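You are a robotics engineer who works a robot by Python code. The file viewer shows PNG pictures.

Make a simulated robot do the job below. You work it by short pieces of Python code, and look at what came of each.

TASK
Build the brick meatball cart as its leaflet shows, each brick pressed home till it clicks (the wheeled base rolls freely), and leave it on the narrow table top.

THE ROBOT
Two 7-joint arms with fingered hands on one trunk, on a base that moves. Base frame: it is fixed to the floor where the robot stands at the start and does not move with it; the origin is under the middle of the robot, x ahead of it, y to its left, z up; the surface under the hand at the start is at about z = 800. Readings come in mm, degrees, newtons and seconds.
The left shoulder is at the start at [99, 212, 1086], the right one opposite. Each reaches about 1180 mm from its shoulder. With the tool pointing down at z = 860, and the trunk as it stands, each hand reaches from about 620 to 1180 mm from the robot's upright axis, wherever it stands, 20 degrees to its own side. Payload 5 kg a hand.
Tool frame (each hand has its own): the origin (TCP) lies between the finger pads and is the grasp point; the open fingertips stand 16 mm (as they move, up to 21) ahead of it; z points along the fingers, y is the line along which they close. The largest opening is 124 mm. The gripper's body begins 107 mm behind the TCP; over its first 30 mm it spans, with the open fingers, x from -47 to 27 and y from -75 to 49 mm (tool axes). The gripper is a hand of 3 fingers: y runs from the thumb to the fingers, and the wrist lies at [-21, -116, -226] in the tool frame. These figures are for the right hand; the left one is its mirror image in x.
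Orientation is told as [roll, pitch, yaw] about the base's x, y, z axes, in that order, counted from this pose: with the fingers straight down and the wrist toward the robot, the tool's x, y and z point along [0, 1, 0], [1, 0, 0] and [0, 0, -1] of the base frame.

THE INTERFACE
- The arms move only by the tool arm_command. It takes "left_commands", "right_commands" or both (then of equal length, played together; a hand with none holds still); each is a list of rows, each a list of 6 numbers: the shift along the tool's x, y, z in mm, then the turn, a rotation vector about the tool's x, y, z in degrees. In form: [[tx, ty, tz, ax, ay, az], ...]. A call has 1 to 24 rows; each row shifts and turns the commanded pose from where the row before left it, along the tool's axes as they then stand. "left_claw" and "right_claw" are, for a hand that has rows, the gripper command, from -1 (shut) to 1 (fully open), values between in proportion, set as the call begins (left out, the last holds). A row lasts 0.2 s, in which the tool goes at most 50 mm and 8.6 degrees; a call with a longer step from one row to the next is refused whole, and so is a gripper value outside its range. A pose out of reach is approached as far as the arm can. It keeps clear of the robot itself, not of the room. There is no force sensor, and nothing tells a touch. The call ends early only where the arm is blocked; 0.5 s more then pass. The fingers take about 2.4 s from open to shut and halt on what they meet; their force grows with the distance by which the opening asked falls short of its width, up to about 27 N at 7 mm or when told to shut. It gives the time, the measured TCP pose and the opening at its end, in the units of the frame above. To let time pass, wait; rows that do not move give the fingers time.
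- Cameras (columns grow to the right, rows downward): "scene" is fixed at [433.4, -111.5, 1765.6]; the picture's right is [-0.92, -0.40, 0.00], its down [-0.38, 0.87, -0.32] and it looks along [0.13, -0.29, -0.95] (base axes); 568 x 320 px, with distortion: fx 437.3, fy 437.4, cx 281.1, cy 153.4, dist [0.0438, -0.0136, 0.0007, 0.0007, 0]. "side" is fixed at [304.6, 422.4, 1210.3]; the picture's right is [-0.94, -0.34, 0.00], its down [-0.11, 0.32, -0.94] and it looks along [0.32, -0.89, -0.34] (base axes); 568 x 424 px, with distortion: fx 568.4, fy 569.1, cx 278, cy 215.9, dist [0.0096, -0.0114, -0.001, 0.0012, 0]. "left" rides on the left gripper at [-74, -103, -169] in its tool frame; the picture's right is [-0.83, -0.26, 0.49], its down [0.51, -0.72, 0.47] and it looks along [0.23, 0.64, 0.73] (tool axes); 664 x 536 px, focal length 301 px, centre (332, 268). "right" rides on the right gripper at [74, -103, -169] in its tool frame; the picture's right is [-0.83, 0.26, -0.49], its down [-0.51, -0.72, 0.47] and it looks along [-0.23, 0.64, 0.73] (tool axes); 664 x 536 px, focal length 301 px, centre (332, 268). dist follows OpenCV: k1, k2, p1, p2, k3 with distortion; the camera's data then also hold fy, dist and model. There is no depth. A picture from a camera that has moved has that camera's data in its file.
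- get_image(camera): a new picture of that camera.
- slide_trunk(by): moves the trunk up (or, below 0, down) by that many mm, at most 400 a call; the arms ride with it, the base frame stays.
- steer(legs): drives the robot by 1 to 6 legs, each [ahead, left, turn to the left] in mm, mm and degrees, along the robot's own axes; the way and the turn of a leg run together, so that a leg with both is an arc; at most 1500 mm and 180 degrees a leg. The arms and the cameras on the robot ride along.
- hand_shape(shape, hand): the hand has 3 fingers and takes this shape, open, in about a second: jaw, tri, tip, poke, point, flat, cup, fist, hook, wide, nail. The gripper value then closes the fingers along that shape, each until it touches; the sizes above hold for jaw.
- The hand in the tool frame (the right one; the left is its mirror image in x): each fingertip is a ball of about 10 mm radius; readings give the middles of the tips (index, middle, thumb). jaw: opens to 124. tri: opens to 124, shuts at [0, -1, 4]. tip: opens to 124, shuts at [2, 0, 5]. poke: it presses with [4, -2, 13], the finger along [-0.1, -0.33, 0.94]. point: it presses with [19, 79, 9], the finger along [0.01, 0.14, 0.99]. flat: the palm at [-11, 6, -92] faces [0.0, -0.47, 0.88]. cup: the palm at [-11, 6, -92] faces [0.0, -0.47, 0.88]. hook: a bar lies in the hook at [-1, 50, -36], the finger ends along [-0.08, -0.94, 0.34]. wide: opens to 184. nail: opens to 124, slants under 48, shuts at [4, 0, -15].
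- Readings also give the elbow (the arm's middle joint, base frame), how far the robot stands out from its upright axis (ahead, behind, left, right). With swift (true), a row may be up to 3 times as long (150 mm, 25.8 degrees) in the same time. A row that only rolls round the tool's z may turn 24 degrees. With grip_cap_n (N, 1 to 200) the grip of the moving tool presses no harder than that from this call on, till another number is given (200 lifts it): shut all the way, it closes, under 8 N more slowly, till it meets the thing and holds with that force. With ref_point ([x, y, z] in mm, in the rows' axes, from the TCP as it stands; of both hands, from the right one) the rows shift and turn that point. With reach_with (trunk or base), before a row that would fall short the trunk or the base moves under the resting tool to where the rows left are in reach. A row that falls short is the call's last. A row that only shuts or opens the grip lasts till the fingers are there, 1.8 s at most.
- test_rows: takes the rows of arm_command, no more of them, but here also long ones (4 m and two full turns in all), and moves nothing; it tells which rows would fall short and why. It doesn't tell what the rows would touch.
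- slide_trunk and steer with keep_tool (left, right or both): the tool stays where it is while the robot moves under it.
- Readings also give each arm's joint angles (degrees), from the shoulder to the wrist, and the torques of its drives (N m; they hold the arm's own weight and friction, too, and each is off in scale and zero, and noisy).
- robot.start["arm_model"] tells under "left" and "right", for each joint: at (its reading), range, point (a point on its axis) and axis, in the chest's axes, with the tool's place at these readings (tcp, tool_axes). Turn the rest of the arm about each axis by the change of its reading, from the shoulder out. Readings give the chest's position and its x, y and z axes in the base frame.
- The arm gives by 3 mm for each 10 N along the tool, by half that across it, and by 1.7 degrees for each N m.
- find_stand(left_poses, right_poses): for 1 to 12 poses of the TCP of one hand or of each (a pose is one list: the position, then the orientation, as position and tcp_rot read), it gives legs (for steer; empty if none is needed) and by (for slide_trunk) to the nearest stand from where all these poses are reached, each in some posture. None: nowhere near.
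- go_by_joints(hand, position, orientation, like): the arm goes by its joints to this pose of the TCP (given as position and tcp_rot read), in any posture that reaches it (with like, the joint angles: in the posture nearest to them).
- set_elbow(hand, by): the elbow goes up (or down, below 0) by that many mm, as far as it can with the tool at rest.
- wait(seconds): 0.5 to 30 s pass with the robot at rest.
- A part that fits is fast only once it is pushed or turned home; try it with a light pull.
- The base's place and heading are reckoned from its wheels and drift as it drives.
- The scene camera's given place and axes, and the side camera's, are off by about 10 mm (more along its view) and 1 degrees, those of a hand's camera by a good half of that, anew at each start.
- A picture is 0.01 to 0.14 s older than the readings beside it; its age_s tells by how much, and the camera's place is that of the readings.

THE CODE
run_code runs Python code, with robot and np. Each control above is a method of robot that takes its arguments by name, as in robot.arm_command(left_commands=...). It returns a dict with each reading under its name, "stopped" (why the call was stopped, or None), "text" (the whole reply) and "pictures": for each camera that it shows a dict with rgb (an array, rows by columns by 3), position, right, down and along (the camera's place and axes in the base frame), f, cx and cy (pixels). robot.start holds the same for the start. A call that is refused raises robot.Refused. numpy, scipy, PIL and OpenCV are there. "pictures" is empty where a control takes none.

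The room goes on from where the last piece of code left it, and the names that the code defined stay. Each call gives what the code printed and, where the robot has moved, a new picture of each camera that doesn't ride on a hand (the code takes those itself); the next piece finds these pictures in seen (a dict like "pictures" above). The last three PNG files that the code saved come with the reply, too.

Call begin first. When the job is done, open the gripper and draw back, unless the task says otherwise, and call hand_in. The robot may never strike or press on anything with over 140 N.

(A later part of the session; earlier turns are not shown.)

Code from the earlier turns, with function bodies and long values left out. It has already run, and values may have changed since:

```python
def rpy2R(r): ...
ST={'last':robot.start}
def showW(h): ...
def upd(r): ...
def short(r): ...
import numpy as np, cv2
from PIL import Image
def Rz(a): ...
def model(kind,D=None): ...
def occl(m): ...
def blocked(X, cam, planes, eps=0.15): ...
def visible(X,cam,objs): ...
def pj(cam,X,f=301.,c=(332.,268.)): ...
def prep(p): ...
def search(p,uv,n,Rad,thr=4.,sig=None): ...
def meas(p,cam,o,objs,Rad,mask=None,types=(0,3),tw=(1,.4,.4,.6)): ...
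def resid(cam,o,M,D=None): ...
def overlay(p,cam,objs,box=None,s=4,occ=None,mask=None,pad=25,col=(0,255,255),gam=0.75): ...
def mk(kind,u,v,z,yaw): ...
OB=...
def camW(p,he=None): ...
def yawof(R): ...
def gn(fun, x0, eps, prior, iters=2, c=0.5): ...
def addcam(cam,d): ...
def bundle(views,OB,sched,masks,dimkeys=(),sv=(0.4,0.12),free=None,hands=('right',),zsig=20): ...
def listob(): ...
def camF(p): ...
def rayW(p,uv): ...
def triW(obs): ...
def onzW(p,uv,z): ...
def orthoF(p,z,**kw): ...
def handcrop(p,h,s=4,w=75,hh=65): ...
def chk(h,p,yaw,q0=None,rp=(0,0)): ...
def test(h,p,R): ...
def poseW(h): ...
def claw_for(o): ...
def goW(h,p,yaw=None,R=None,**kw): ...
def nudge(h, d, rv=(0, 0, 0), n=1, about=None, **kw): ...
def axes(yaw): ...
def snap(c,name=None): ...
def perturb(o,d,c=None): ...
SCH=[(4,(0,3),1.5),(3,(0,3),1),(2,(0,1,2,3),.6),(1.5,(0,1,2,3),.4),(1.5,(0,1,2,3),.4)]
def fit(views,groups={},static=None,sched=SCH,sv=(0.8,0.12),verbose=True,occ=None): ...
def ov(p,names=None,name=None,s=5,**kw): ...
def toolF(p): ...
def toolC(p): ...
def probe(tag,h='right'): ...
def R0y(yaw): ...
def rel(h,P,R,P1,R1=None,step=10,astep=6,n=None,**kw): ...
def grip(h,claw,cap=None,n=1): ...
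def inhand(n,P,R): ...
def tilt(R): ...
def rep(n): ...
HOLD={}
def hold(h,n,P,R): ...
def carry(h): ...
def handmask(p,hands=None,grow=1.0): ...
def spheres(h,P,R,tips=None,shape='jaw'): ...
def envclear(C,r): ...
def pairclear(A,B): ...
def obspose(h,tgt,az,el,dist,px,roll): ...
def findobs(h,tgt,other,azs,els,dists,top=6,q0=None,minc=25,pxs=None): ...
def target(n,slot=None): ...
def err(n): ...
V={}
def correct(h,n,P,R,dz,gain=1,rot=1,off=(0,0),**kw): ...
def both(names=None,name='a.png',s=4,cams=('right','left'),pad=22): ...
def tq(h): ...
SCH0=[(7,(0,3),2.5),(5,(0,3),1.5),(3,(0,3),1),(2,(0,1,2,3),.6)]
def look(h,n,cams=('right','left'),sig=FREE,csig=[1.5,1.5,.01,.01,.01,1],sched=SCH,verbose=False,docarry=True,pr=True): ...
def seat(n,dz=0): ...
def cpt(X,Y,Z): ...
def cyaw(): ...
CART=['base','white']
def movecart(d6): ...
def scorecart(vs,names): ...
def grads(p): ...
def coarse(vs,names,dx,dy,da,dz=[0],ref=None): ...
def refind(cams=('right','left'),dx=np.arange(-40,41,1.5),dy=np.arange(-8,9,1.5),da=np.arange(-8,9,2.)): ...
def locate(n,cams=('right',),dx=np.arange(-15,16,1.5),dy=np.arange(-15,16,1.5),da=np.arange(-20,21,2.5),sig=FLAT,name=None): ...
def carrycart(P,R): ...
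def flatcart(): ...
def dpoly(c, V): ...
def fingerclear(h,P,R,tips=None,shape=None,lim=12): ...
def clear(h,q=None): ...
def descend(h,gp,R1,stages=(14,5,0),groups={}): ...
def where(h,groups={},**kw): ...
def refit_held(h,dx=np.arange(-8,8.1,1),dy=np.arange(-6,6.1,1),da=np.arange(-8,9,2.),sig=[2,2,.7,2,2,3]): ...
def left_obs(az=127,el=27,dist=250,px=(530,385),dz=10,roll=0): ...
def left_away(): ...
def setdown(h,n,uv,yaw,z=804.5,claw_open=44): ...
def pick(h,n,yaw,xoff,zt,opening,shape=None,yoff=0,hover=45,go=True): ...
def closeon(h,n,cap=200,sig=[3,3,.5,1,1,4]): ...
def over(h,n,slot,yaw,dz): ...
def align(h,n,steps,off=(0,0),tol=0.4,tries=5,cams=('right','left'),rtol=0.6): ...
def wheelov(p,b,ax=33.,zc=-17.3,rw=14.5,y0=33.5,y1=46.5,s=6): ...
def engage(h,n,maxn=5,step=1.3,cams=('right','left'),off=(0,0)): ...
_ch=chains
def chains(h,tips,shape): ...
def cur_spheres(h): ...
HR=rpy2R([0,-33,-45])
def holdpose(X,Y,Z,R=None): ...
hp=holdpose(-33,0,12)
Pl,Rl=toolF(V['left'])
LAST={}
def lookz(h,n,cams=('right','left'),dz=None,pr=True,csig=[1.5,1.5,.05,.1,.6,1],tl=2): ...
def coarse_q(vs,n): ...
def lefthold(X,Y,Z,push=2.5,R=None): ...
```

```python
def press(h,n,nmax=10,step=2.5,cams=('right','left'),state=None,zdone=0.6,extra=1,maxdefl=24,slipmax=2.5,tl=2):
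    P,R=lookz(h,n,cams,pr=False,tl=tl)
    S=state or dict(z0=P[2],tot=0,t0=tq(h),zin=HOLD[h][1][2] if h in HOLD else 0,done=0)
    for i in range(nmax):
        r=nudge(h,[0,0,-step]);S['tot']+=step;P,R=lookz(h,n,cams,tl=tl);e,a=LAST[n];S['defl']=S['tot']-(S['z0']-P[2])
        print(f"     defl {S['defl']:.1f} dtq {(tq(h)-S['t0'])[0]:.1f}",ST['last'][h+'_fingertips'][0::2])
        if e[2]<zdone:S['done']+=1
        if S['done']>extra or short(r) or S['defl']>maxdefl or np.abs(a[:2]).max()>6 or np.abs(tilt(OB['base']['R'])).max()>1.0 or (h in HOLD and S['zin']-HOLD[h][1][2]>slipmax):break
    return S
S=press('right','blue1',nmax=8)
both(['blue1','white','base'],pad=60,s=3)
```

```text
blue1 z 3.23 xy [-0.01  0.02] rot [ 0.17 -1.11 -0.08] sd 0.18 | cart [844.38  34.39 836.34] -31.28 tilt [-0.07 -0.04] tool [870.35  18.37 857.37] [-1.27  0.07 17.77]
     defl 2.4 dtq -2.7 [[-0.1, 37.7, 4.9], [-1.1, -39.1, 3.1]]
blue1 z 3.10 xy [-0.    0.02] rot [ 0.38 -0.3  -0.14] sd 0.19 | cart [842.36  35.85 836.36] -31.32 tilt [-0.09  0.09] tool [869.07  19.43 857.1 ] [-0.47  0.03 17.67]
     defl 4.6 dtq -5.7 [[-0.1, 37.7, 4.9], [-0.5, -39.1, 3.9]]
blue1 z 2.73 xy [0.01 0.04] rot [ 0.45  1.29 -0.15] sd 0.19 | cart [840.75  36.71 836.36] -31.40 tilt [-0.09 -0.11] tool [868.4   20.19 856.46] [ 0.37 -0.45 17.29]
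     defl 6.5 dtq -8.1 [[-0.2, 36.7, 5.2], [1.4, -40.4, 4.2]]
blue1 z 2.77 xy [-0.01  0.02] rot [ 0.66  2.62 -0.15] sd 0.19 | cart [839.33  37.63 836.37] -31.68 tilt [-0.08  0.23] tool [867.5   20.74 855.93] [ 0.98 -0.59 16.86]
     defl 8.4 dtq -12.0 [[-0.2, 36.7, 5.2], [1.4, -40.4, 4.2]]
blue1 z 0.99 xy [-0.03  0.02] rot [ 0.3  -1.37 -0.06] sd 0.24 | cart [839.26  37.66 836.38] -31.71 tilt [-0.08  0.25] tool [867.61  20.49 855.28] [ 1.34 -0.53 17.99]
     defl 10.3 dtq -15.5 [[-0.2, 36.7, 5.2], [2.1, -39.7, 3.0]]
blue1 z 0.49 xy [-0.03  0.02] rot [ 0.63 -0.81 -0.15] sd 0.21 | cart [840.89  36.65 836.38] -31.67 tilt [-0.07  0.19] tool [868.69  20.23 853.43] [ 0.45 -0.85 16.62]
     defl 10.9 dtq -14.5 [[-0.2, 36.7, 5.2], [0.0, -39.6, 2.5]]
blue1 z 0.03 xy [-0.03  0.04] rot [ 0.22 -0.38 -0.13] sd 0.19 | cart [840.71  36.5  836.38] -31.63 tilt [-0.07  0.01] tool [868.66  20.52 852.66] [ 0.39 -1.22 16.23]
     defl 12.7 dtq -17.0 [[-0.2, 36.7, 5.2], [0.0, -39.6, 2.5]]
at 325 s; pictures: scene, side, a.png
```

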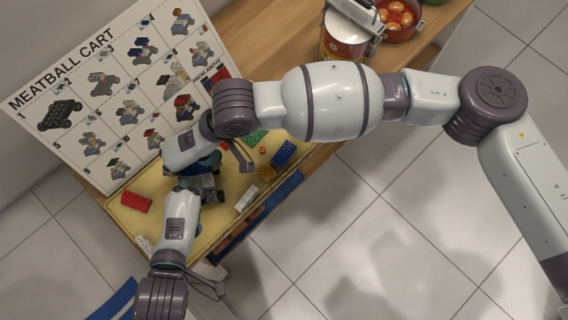

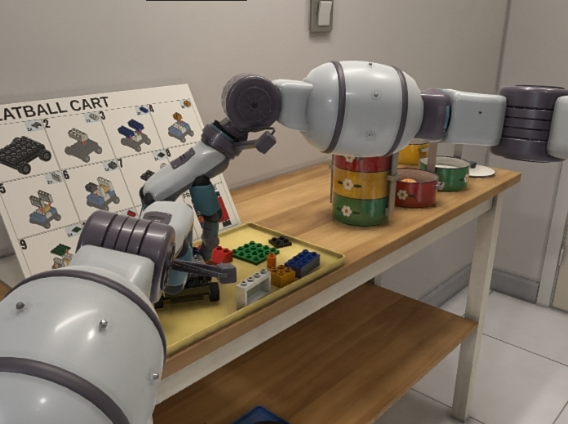

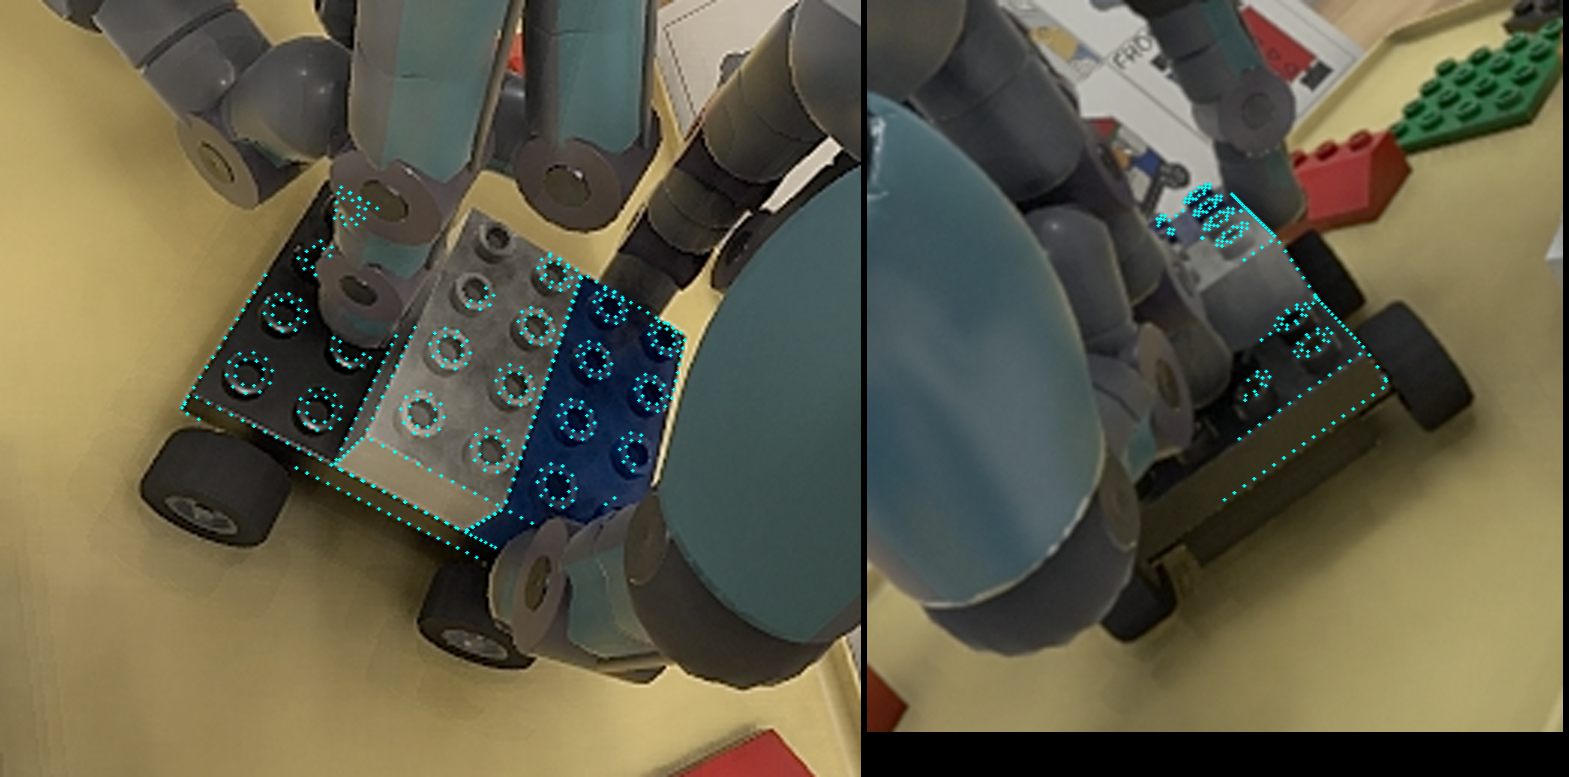

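```python
S['done']=0;S=press('right','blue1',nmax=2,step=2,state=S,slipmax=3.2)
def unload(h,n,S,keep=1.5,cams=('right','left')):
    nudge(h,[0,0,S['defl']+2.8-keep if 'pre' not in S else S['defl']+S['pre']-keep],n=5);return lookz(h,n,cams)
unload('right','blue1',S,keep=3)
nudge('left',[0,0,4],n=4);nudge('left',[-8,8,25],n=4);lookz('right','blue1')
goW('left',[835,135,915]);upd(robot.hand_shape(shape='jaw',hand='left'));grip('left',-0.9);left_obs()
lookz('right','blue1')
grip('right',claw_for(80));HOLD.pop('right');nudge('right',[0,0,45],n=4)
seat('blue1');CART.append('blue1');flatcart()
P,R=look('right','blue1');seat('blue1');P,R=look('right','white');flatcart()
both(['blue1','white','base'],s=4)
```

```text
blue1 z 0.10 xy [-0.03  0.03] rot [ 0.19 -0.46 -0.12] sd 0.20 | cart [840.5   36.67 836.39] -31.54 tilt [-0.07  0.11] tool [868.2   20.84 852.45] [ 0.1  -1.15 15.98]
     defl 14.5 dtq -21.5 [[-0.5, 36.7, 4.3], [0.0, -39.6, 2.5]]
blue1 z 0.04 xy [-0.03  0.02] rot [ 0.11 -0.38 -0.13] sd 0.19 | cart [840.    37.2  836.41] -31.57 tilt [-0.08  0.2 ] tool [867.85  21.32 852.  ] [ 0.27 -1.2  15.6 ]
     defl 16.0 dtq -24.1 [[-0.5, 36.7, 4.3], [0.0, -39.6, 2.5]]
blue1 z -0.04 xy [-0.02  0.03] rot [ 0.06 -0.38 -0.12] sd 0.20 | cart [840.29  36.78 836.42] -31.49 tilt [-0.07  0.19] tool [868.33  20.88 853.18] [ 0.34 -1.2  16.87]
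blue1 z -0.00 xy [-0.03  0.03] rot [ 0.   -0.44 -0.11] sd 0.21 | cart [842.61  35.29 836.42] -31.76 tilt [-0.06  0.13] tool [870.18  19.47 853.08] [-0.05 -1.21 16.69]
 grip 7.4 [[-7.8, 10.6, 3.9], [15.1, 11.9, 3.4], [-0.4, -10.0, 3.2]]
left t 336.5 W [898.96 149.87 907.9 ] [-33.6 -44.1  -8.6] open 5.8 q [81, 48, -43, 100, 57, -17, 29] elb [349. 555. 863.]
blue1 z -0.01 xy [-0.04  0.01] rot [ 0.03 -0.13 -0.1 ] sd 0.12 | cart [842.67  35.34 836.43] -31.65 tilt [-0.07  0.05] tool [870.17  19.45 853.32] [-0.07 -1.05 16.89]
 grip 78.5 [[0.2, 50.0, 5.4], [-12.8, -3.4, -57.9], [0.5, -51.0, 2.7]]
blue1 err [-0.22 -0.09  0.12] rot [-0.01  0.27 -0.22] sd 0.17,0.35 | cart [842.43  35.59 836.3 ] -31.66 tool [870.19  20.03 895.41]
white err [0.22 0.01 0.39] rot [-0.03 -0.38 -0.03] sd 0.13,0.29 | cart [842.27  35.67 836.3 ] -31.68 tool [870.14  20.11 895.49]
at 339 s; pictures: scene, side, a.png
```

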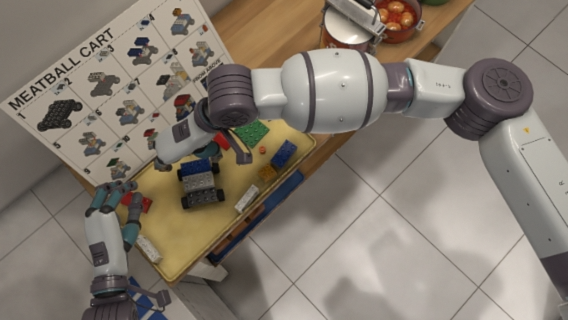

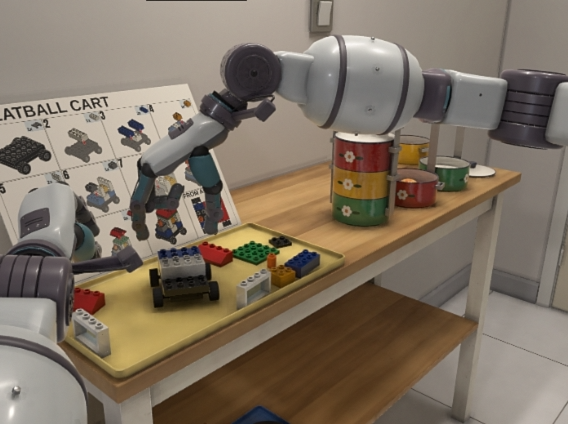

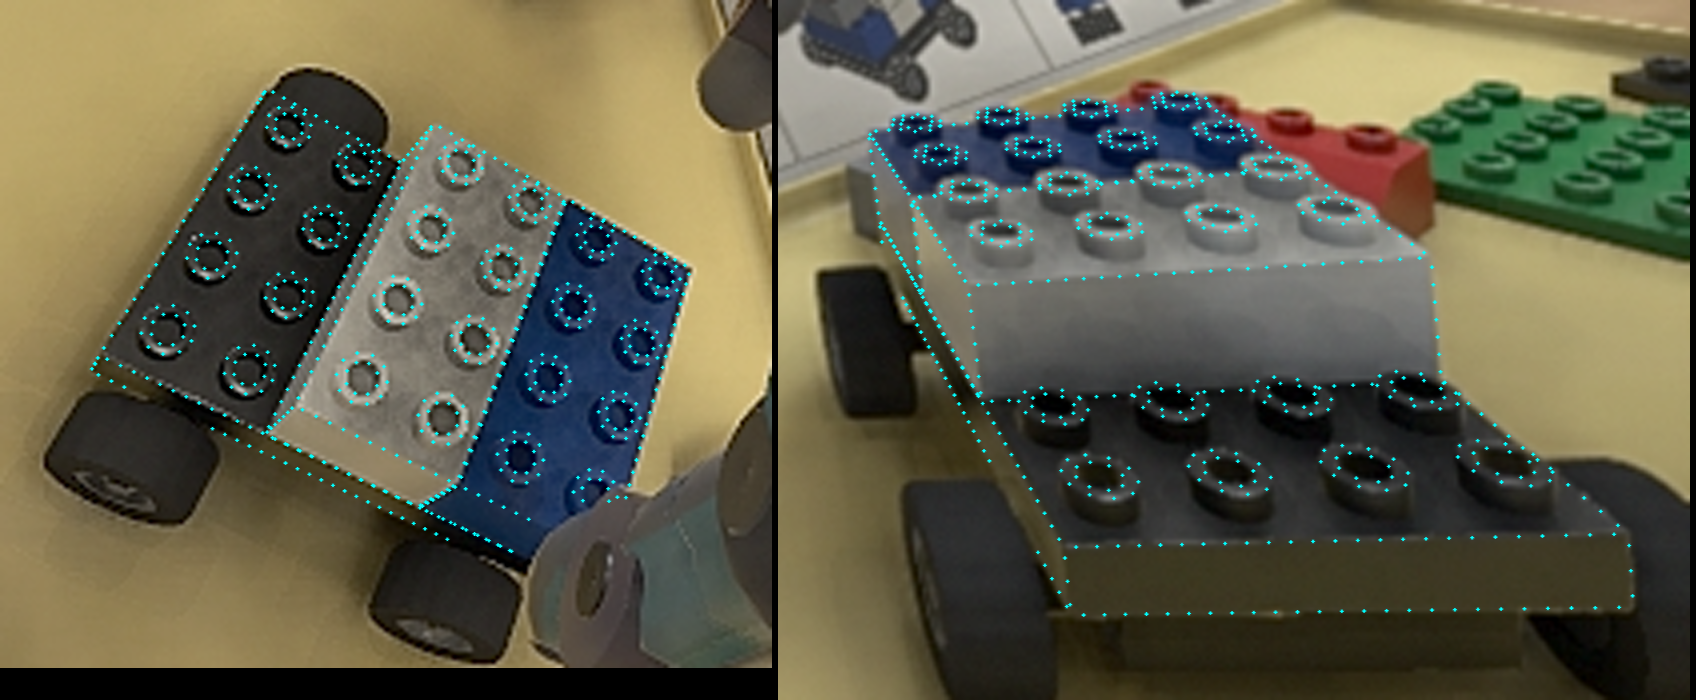

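```python
goW('right',[820,-60,920],20)
PR=rpy2R([0,-20,10]);o=OB['blue2'];ex,ey=axes(yawof(o['R'])-90)
grip('right',claw_for(60),200,2);T=np.array(ST['last']['right_fingertips'][2])
tb=o['t']-ey*(15.8+12.3)+[0,0,22.3];print(tb)
goW('right',tb-PR@T+[0,0,35],R=PR);showW('right');print(clear('right'))
locate('blue2',dx=[0],dy=[0],da=[0]);locate('yellow',dx=[0],dy=[0],da=[0])
fingerclear('right',tb-PR@T,PR)
ov(V['right'],None,'a.png',s=3,box=(60,200,480,536))
```

```text
grip 59.0 [[-0.4, 39.1, 4.0], [-13.5, -4.8, -57.5], [-0.6, -40.3, 2.4]]
[ 735.65 -154.57  826.76]
right t 344.0 W [ 773.06 -148.53  877.5 ] [  0.  -19.9   9.8] open 59.0 q [117, 57, -84, 124, 33, -63, 69] elb [ 386. -592. 1044.]
[163. 999.]
 coarse blue2 [0. 0. 0. 0.] 935.0 935.0
 fit {'blue2': ['169:0.19']}
   blue2 d [ 0.01  0.01 -0.   -0.   -0.    0.03] sd [0.15 0.12 0.01 0.01 0.01 0.33]
   dv [[0.15, -0.7, 0.4, -0.13, 0.12, -0.06]]
  blue2 [ 763.35 -149.75  804.46] yaw 99.89 tilt [-0. -0.]
 coarse yellow [0. 0. 0. 0.] 964.0 964.0
 fit {'yellow': ['161:0.19']}
   yellow d [-0.15 -0.08 -0.    0.   -0.   -0.04] sd [0.14 0.1  0.01 0.01 0.01 0.39]
   dv [[0.09, -0.74, 0.33, -0.13, 0.1, -0.06]]
  yellow [757.57 -91.05 804.46] yaw -3.5 tilt [ 0. -0.]
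  clear: thumb0:blue2 1.7,rim 1.2,floor 11.3 | thumb1:blue2 12.0,rim 6.5 | index0:floor 37.4 | middle0:floor 80.7
at 344 s; pictures: scene, side, a.png
```

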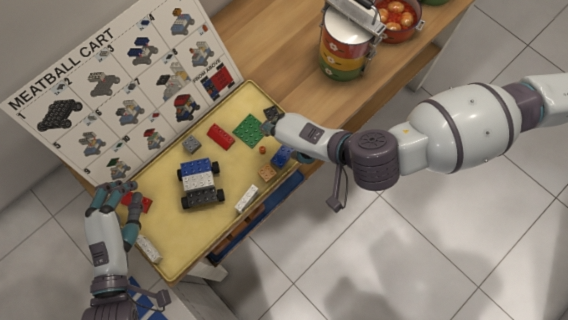

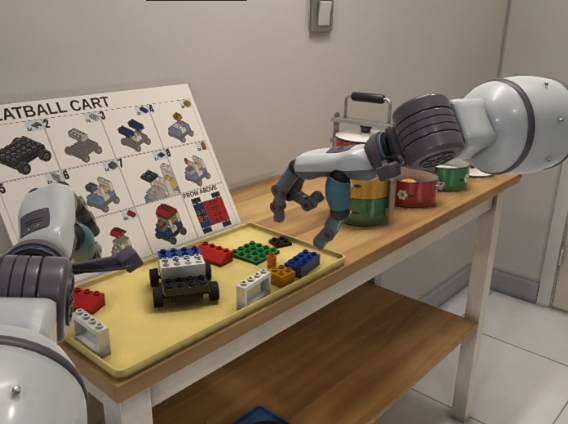

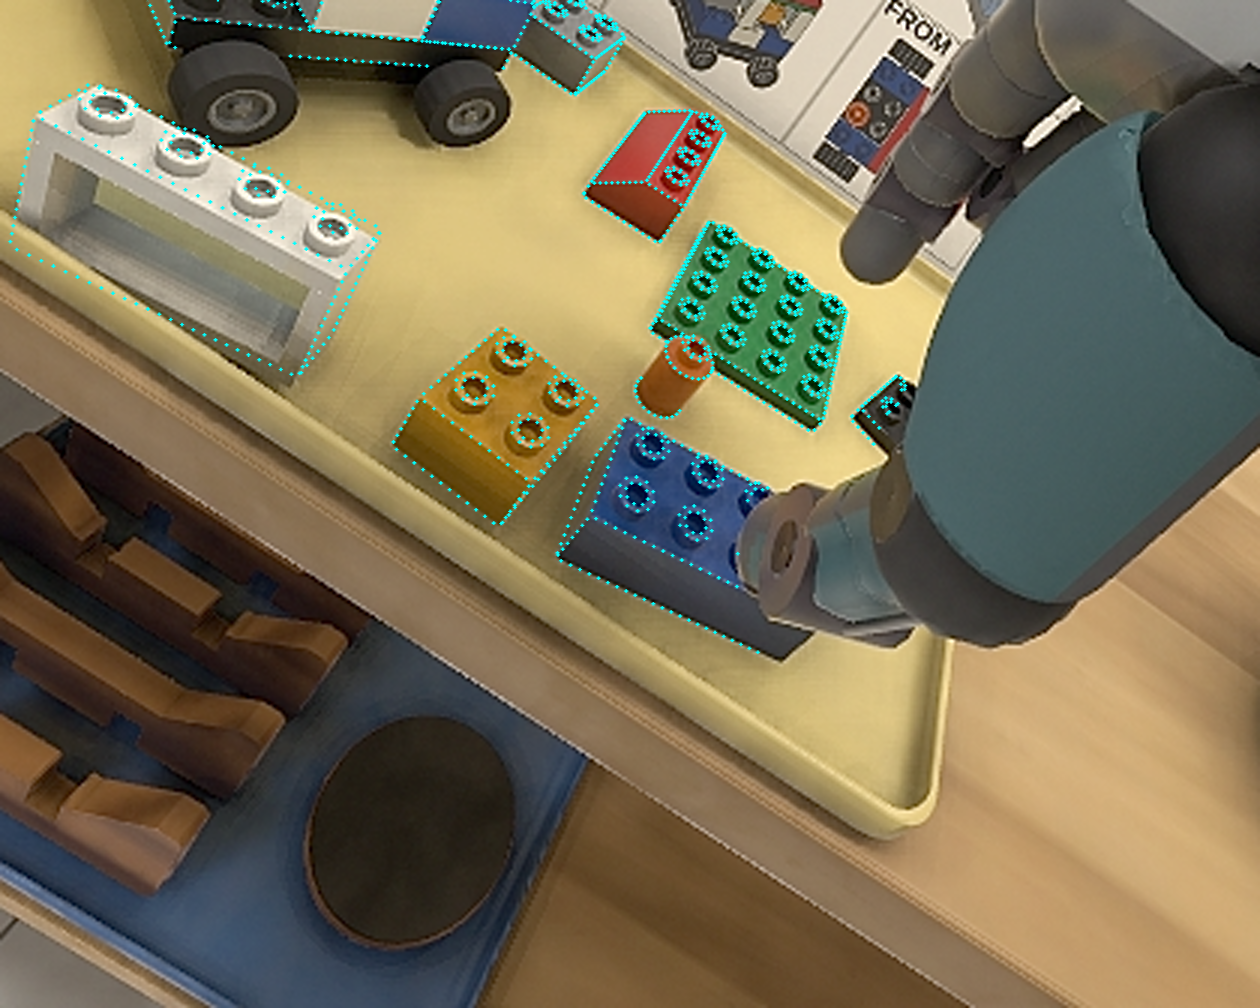

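```python
locate('win2',dx=np.arange(-4,4.1,1),dy=np.arange(-4,4.1,1),da=np.arange(-4,5,1.))
P,R=descend('right',tb-PR@T+[0,0,.5],PR,stages=(12,4,0))
nudge('right',ey*5-[0,0,1],n=3);nudge('right',ey*9-[0,0,2.5],n=4)
nudge('right',-ey*3+[0,0,3],n=2);nudge('right',[0,0,28],n=3)
OB['blue2']['t']=OB['blue2']['t']+ey*10
locate('blue2',dx=np.arange(-8,8.1,1),dy=np.arange(-10,10.1,1))
ov(V['right'],None,'a.png',s=3,box=(60,200,480,536))
```

```text
coarse win2 [-1.  2.  0. -3.] 1094.0 454.0
 fit {'win2': ['198:0.17']}
   win2 d [-0.1   0.14  0.   -0.   -0.   -0.14] sd [0.11 0.12 0.01 0.01 0.01 0.24]
   dv [[0.05, -0.83, 0.0, -0.13, 0.05, -0.04]]
  win2 [743.36 -15.98 804.46] yaw 98.35 tilt [-0.  0.]
 at [ 772.76 -148.72  843.12] [ -0.1  -19.99   9.83] want [ 772.03 -147.54  843.3 ] [164. 999.]
 coarse blue2 [ 0. -5.  0.  0.] 874.0 166.0
 fit {'blue2': ['163:0.21']}
   blue2 d [-0.31  0.13 -0.   -0.   -0.   -0.28] sd [0.16 0.12 0.01 0.01 0.01 0.36]
   dv [[-0.73, -1.17, 1.0, -0.06, -0.08, 0.02]]
  blue2 [ 777.81 -147.05  804.46] yaw 99.62 tilt [-0. -0.]
at 351 s; pictures: scene, side, a.png
```

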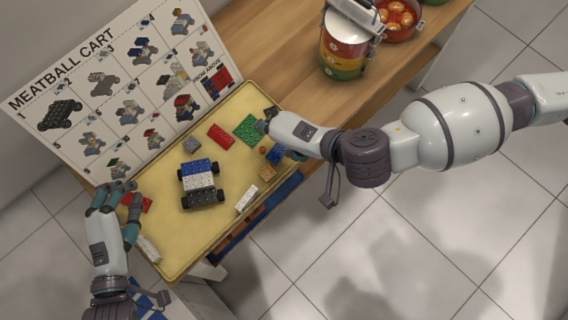

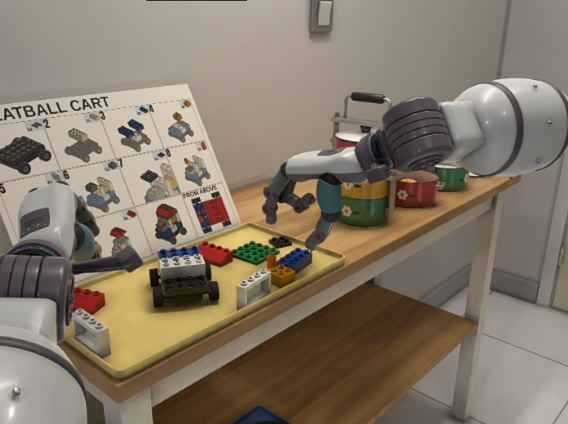

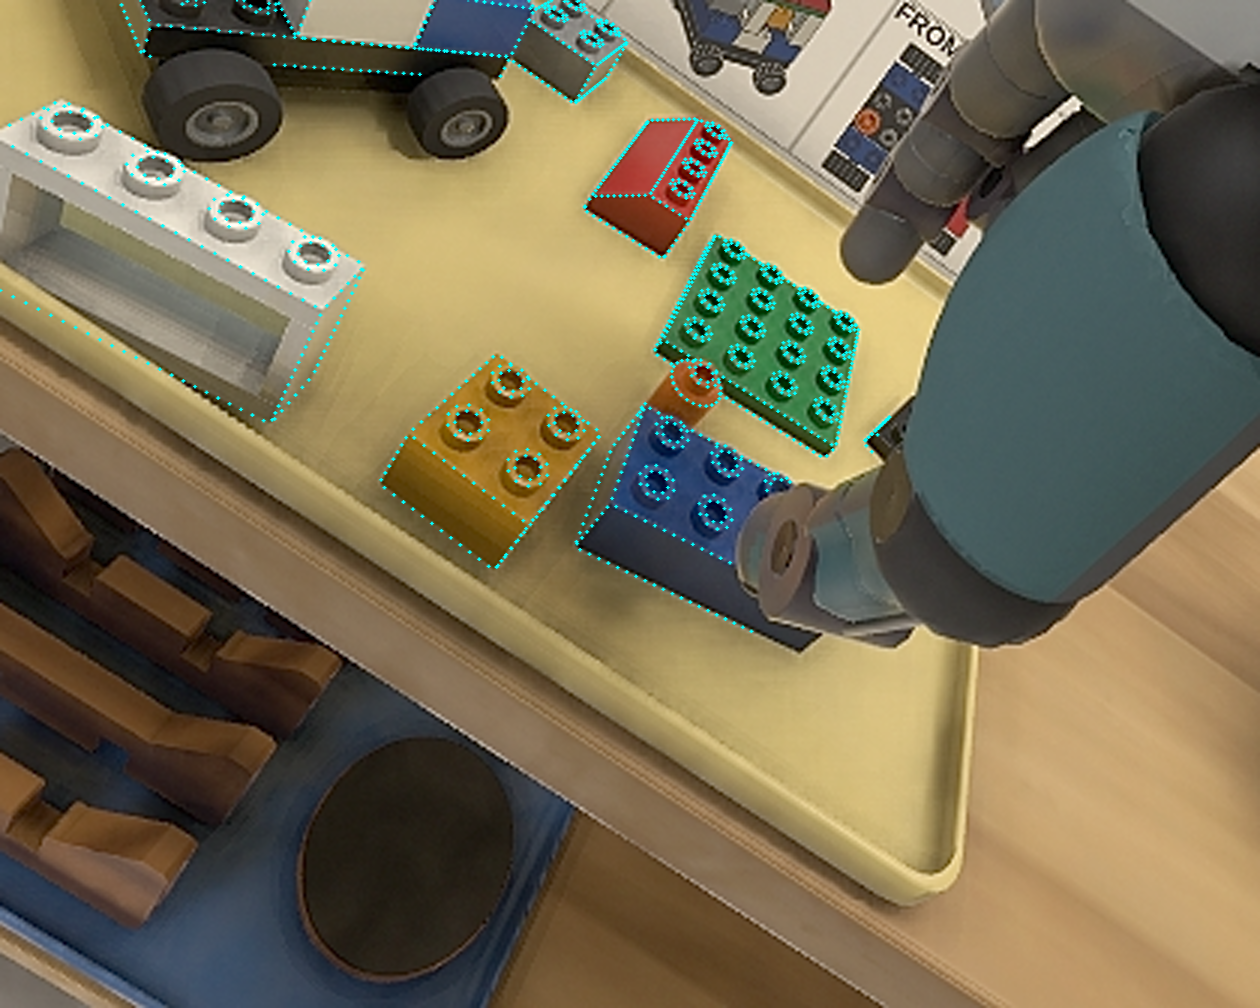

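```python
o=OB['yellow'];ex,ey=axes(0);PR=rpy2R([0,-20,0]);T=np.array(ST['last']['right_fingertips'][2])
tb=o['t']-ey*(15.8+12.3)+[0,0.5,23.8];print(tb);fingerclear('right',tb-PR@T,PR)
goW('right',tb-PR@T+[0,0,28],R=PR)
P,R=descend('right',tb-PR@T,PR,stages=(12,4,0))
nudge('right',ey*7-[0,0,0.5],n=3);nudge('right',ey*8-[0,0,3],n=4);nudge('right',ey*7-[0,0,1],n=3)
nudge('right',-ey*3+[0,0,3],n=2);nudge('right',[0,0,28],n=3)
OB['yellow']['t']=OB['yellow']['t']+ey*20
locate('yellow',dx=np.arange(-8,8.1,1),dy=np.arange(-10,10.1,1));locate('blue2',dx=[0],dy=[0],da=[0])
ov(V['right'],None,'a.png',s=3,box=(60,200,480,536))
```

```text
[729.47 -90.55 828.26]
  clear: thumb0:yellow 2.1,rim 1.8,floor 12.8 | thumb1:rim 9.5 | index0:floor 38.9 | middle0:floor 82.2
 at [766.68 -89.56 844.21] [ -0.16 -19.9    0.25] want [766.52 -89.95 844.3 ] [174. 999.]
 coarse yellow [ 0. -1.  0.  0.] 605.0 95.0
 fit {'yellow': ['107:0.17']}
   yellow d [-0.33  0.16 -0.   -0.   -0.   -0.11] sd [0.17 0.14 0.01 0.01 0.01 0.47]
   dv [[-0.38, -1.09, -0.81, -0.03, -0.04, -0.07]]
  yellow [777.18 -91.88 804.46] yaw -3.61 tilt [ 0. -0.]
 coarse blue2 [0. 0. 0. 0.] 418.0 418.0
 fit {'blue2': ['37:0.12']}
   blue2 d [ 0.17 -0.37 -0.    0.   -0.   -0.16] sd [0.29 0.38 0.01 0.01 0.01 0.77]
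   dv [[-0.39, -1.06, -0.76, -0.04, -0.03, -0.07]]
  blue2 [ 777.98 -147.41  804.46] yaw 99.45 tilt [-0. -0.]
at 358 s; pictures: scene, side, a.png
```

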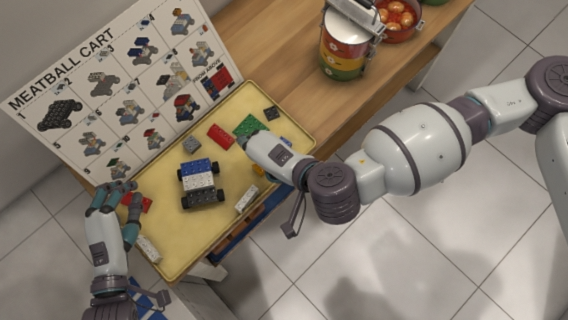

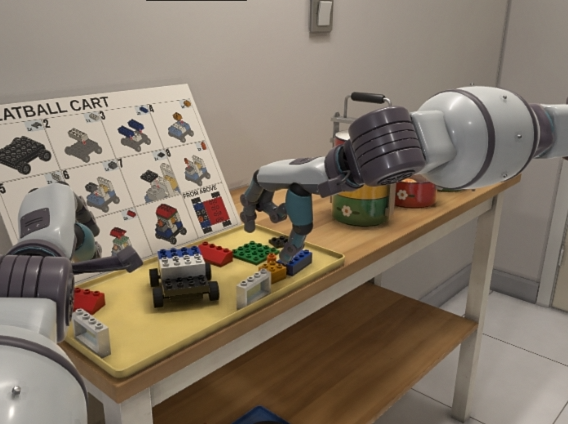

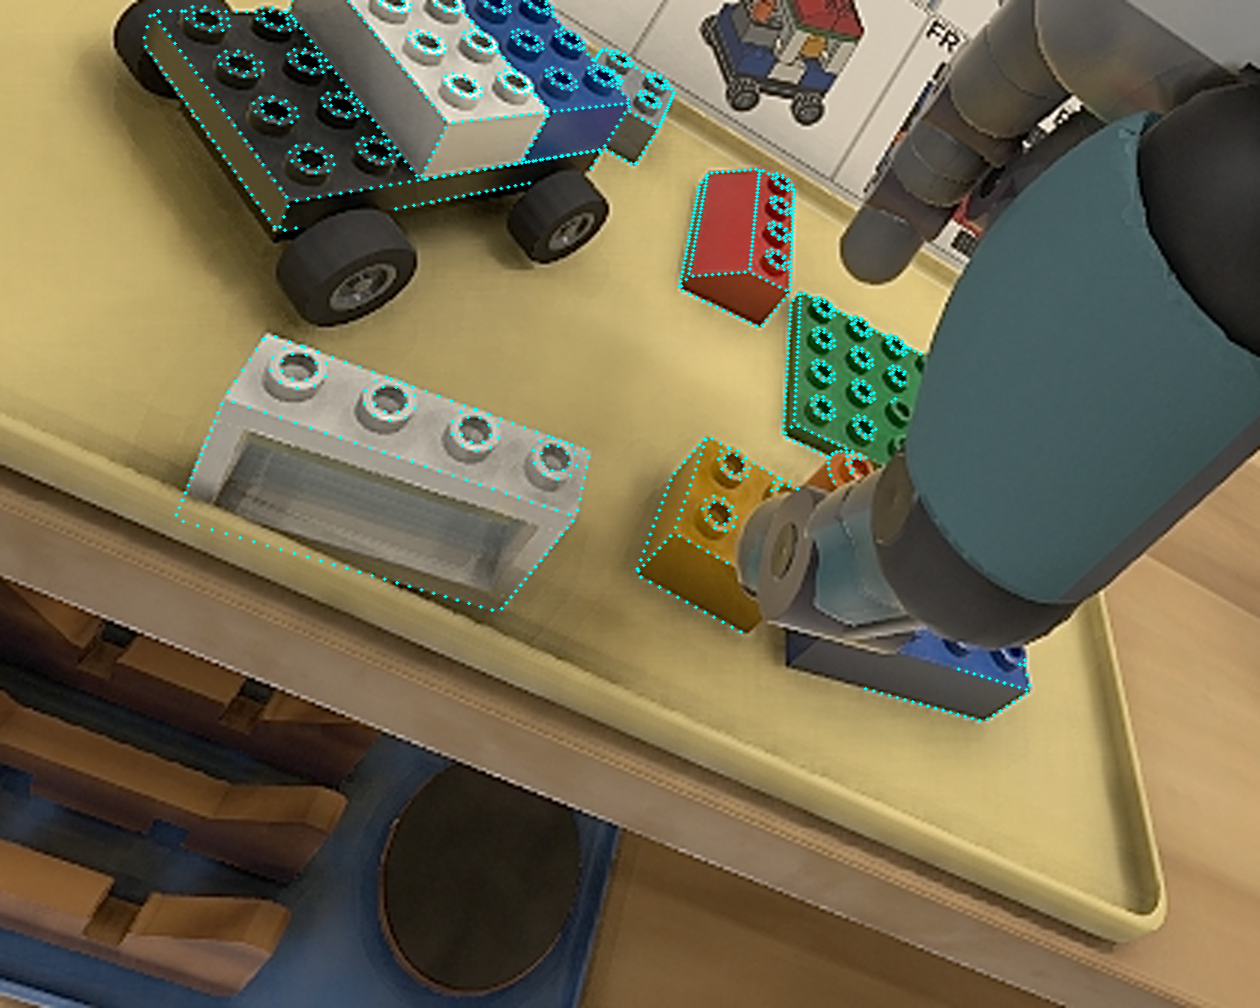

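```python
yw=yawof(OB['blue2']['R'])-90
gp=pick('right','blue2',yw,-4,19,44,'tip')
```

```text
grip 43.9 [[0.5, 31.3, 4.9], [-13.5, -4.8, -57.5], [-0.1, -31.9, 2.7]]
right t 361.6 W [ 778.94 -152.46  858.4 ] [0.1 0.3 9.3] open 44.9 q [121, 51, -83, 112, 58, -71, 56] elb [ 425. -561. 1056.]
 coarse blue2 [0. 0. 0. 0.] 1014.0 737.0
 fit {'blue2': ['216:0.14']}
   blue2 d [-0.26  0.3   0.   -0.   -0.   -0.05] sd [0.11 0.12 0.01 0.01 0.01 0.26]
   dv [[-0.86, -1.31, 0.57, -0.14, -0.03, -0.01]]
  blue2 [ 777.72 -147.11  804.46] yaw 99.41 tilt [-0. -0.]
  clear: thumb0:blue2 6.5,rim 4.4,floor 5.0 | thumb1:rim 5.0 | index0:blue2 6.2,orange 5.9,floor 3.5 | index1:blue2 10.6,orange 6.2 | index2:orange 11.5 | middle0:floor 66.5
at 362 s; pictures: scene, side
```

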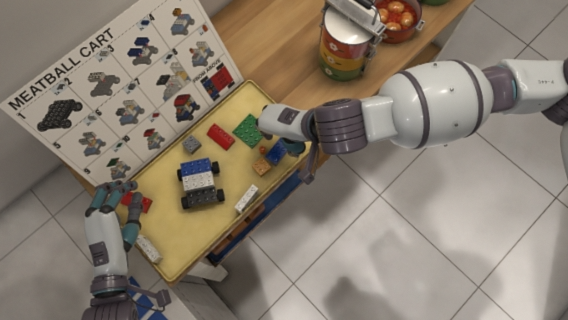

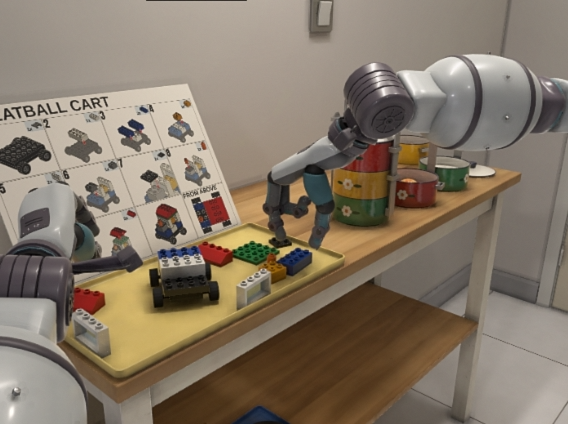

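```python
P,R=descend('right',gp,R0y(yw))
P,R=closeon('right','blue2',cap=20)
nudge('right',[0,0,80],n=6);P,R=refit_held('right')
both(['blue2'],cams=('right',),s=4,pad=40)
```

```text
at [ 778.58 -151.22  823.38] [0.01 0.23 9.33] want [ 778.38 -151.06  823.46] [111. 136.]
 grip 26.4 [[2.0, 22.2, 5.5], [-11.4, -4.5, -64.9], [0.2, -24.9, 4.3]]
 grip 26.9 [[2.0, 22.2, 5.5], [-11.7, -3.5, -70.4], [0.4, -24.3, 3.4]]
 coarse blue2 [0. 0. 0. 2.] 794.0 239.0
 fit {'blue2': ['179:0.15']}
   p d [ 0.28 -0.01  0.08 -0.07 -0.08 -0.42] sd [0.36 0.24 0.43 0.52 0.49 0.38]
   dv [[-1.24, -1.24, -0.19, -0.1, -0.01, -0.09]]
  blue2 [ 777.98 -147.14  804.56] yaw 100.98 tilt [-0.07 -0.07]
  inhand [ 4.06 -0.1  19.33]
 coarse blue2 [0. 0. 0. 0.] 800.0 165.0
 fit {'blue2': ['175:0.20']}
   p d [-0.12 -0.1  -0.06 -0.15  0.59 -0.09] sd [0.44 0.21 0.53 0.51 0.57 0.37]
   dv [[-0.68, -1.51, 0.83, -0.09, -0.06, -0.02]]
  blue2 [ 777.35 -148.34  885.07] yaw 100.87 tilt [-0.22  0.44]
  inhand [ 3.98 -0.23 19.4 ]
at 368 s; pictures: scene, side, a.png
```

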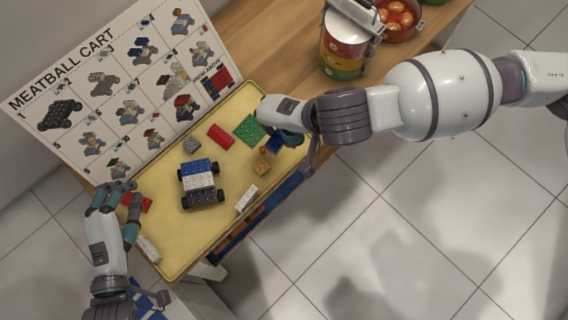

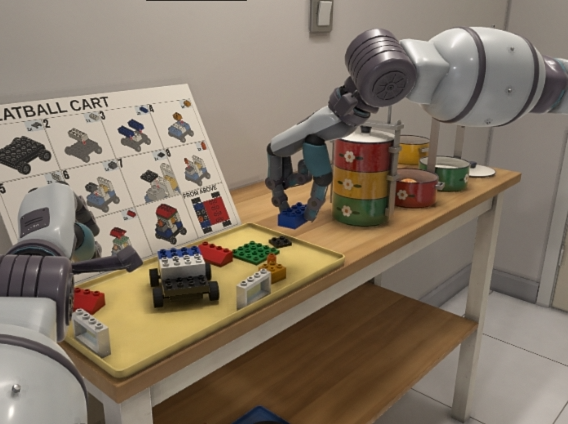

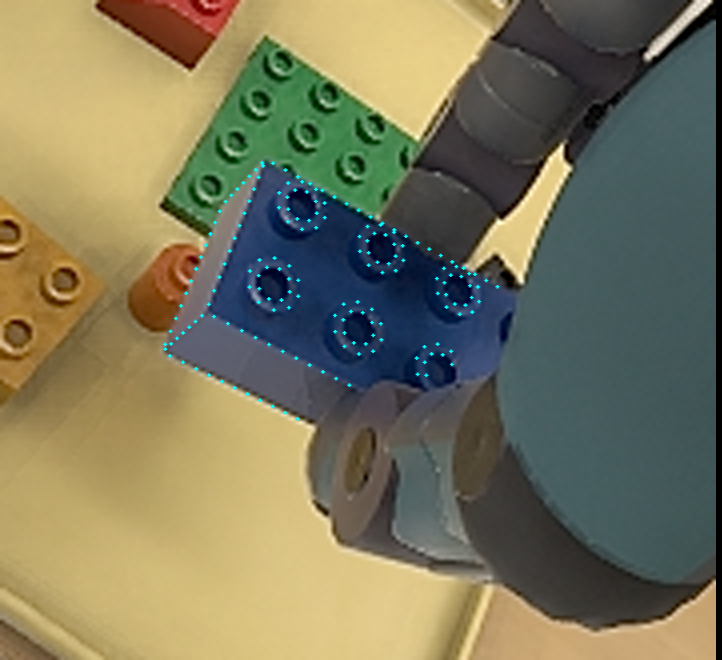

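```python
import io,contextlib
@contextlib.contextmanager
def quiet():
    b=io.StringIO()
    with contextlib.redirect_stdout(b):yield
    for l in b.getvalue().splitlines():
        if not any(l.strip().startswith(k) for k in('fit {','dv ','p d ','coarse')) and ' d [' not in l:print(l)
with quiet():
    left_away()
    goW('right',[800,-40,925],25);goW('right',[810,70,925],45)
    setdown('right','blue2',(798,147),156)
    yw=yawof(OB['blue2']['R'])-180
    gp=pick('right','blue2',yw,-4.3,18.5,80,'tip')
both(['blue2'],cams=('right',),s=4,pad=60)
```

```text
left t 371.3 W [ 819.27  468.49 1019.2 ] [-33.4 -44.3  -8.7] open 5.8 q [66, 71, -17, 92, 133, -32, -33] elb [207. 665. 965.]
right t 374.9 W [800.74 145.36 892.4 ] [ 0.1  0.2 64.6] open 24.4 q [122, 21, -80, 87, 85, -62, 1] elb [ 553. -350. 1058.]
  blue2 [795.76 146.33 872.66] yaw 156.73 tilt [-0.37  0.34]
  inhand [ 4.41 -0.37 19.47]
  clear: thumb0:floor 5.1 | thumb3:blue2 10.1 | index0:floor 3.9 | middle0:blue2 -6.6,floor 80.7 | middle1:blue2 -14.1 | middle2:blue2 -13.3
  blue2 [795.59 146.4  813.98] yaw 156.78 tilt [-0.22  0.6 ]
  inhand [ 4.49 -0.43 19.46]
  blue2 [795.91 146.78 804.08] yaw 155.59 tilt [-0.11  0.41]
  inhand [ 4.76 -0.2  19.57]
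 grip 43.8 [[0.1, 32.2, 4.7], [-11.9, -3.9, -58.1], [0.2, -32.5, 2.8]]
  blue2 [795.67 146.15 804.46] yaw 154.47 tilt [-0. -0.]
 grip 79.2 [[0.1, 50.3, 4.9], [-11.6, -4.1, -56.4], [0.0, -49.7, 3.8]]
right t 385.1 W [793.9 141.5 859.3] [  0.   -0.1 -25.8] open 79.3 q [124, 10, -88, 91, 52, -102, 102] elb [ 577. -253. 1070.]
  blue2 [795.58 146.1  804.46] yaw 154.75 tilt [-0.  0.]
  clear: thumb0:blue2 6.9,rim 7.3,floor 3.7 | thumb1:rim 6.1 | thumb2:rim 11.4 | index0:blue2 8.5,floor 3.6 | middle0:floor 64.9
at 385 s; pictures: scene, side, a.png
```

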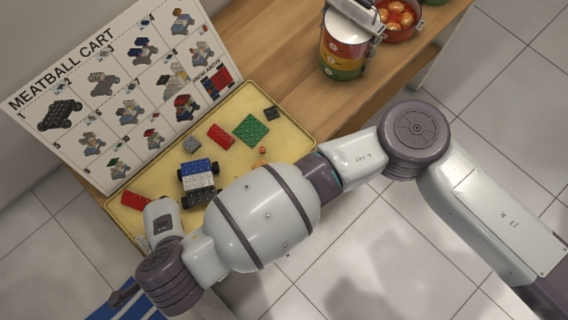

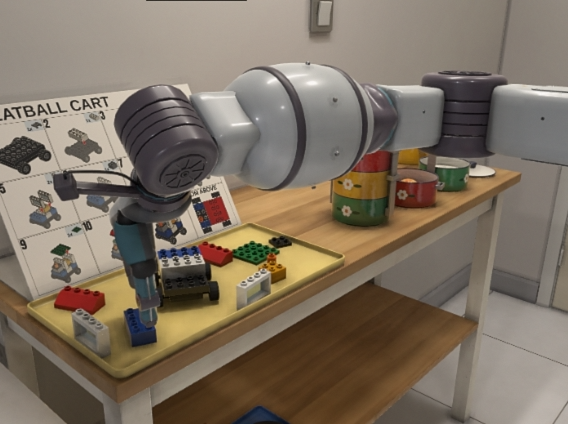

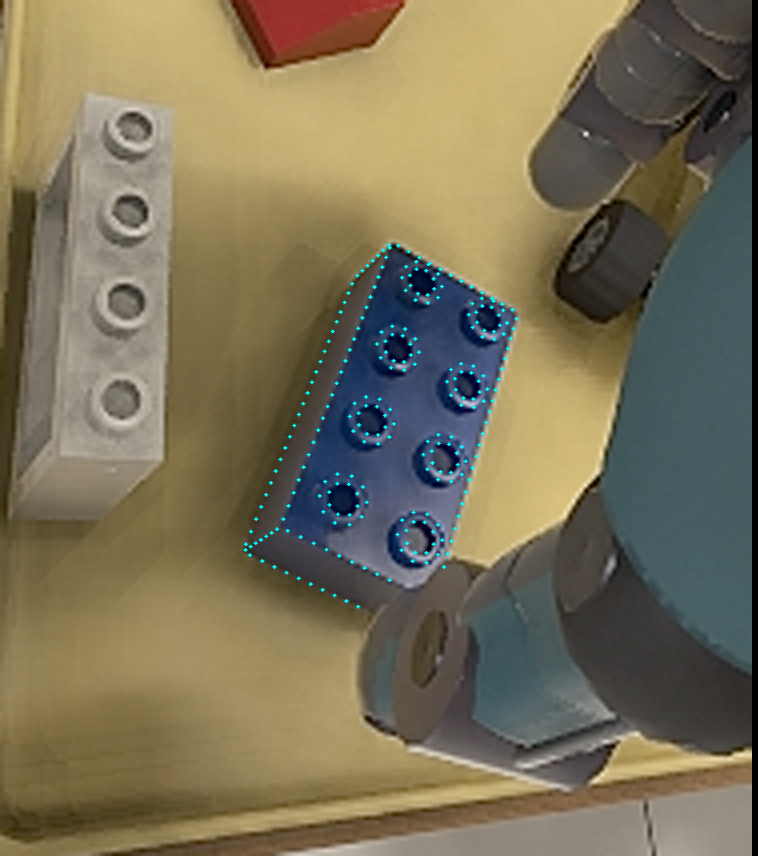

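```python
with quiet():
    P,R=descend('right',gp,R0y(yw))
    P,R=closeon('right','blue2')
    nudge('right',[0,0,75],n=5);P,R=refit_held('right')
    goW('right',[805,100,915],15)
    over('right','blue2','blueF',cyaw(),45)
    left_obs();print(pairclear(cur_spheres('left'),cur_spheres('right')))
    P,R=align('right','blue2',[32,26],off=(-2,0),tol=0.8,tries=3)
both(['blue2','white','base'])
```

```text
at [793.46 142.03 822.77] [  0.06  -0.03 -25.32] want [793.73 142.22 822.96] [165. 128.]
 grip 59.9 [[-0.1, 40.6, 5.3], [-11.9, -3.5, -66.4], [-0.8, -38.6, 3.3]]
 grip 56.3 [[0.3, 40.5, 5.0], [-11.8, -2.8, -69.7], [0.5, -38.2, 2.4]]
  blue2 [797.62 145.35 804.46] yaw 155.26 tilt [-0.07 -0.24]
  inhand [ 4.52  2.1  18.59]
  blue2 [797.8  145.24 880.76] yaw 154.49 tilt [-0.59 -0.22]
  inhand [ 4.45  2.3  18.53]
right t 394.9 W [819.16  48.64 897.3 ] [ 0.1 -0.3 58.2] open 54.9 q [121, 30, -78, 91, 85, -62, 2] elb [ 526. -423. 1056.]
[114. 159.]
left t 398.4 W [899.68 150.5  904.7 ] [-32.8 -44.4  -9.1] open 5.8 q [82, 49, -46, 100, 55, -16, 32] elb [350. 562. 876.]
54.91355570694121
blue2 err [ 0.25 -0.3  42.49] rot [0.17 0.31 0.32] sd 0.14,0.24 | cart [842.14  35.75 836.3 ] -31.72 tool [818.03  47.77 897.04] inhand [ 4.84  2.08 18.28]
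blue2 err [-1.82 -0.23 32.49] rot [0.09 0.47 0.3 ] sd 0.14,0.26 | cart [842.15  35.77 836.3 ] -31.69 tool [816.33  48.89 887.08] inhand [ 4.89  2.08 18.32]
blue2 err [-2.3   0.05 26.68] rot [0.07 0.45 0.36] sd 0.14,0.26 | cart [842.22  35.77 836.3 ] -31.72 tool [816.12  49.4  881.31] inhand [ 4.84  2.09 18.36]
at 400 s; pictures: scene, side, a.png
```

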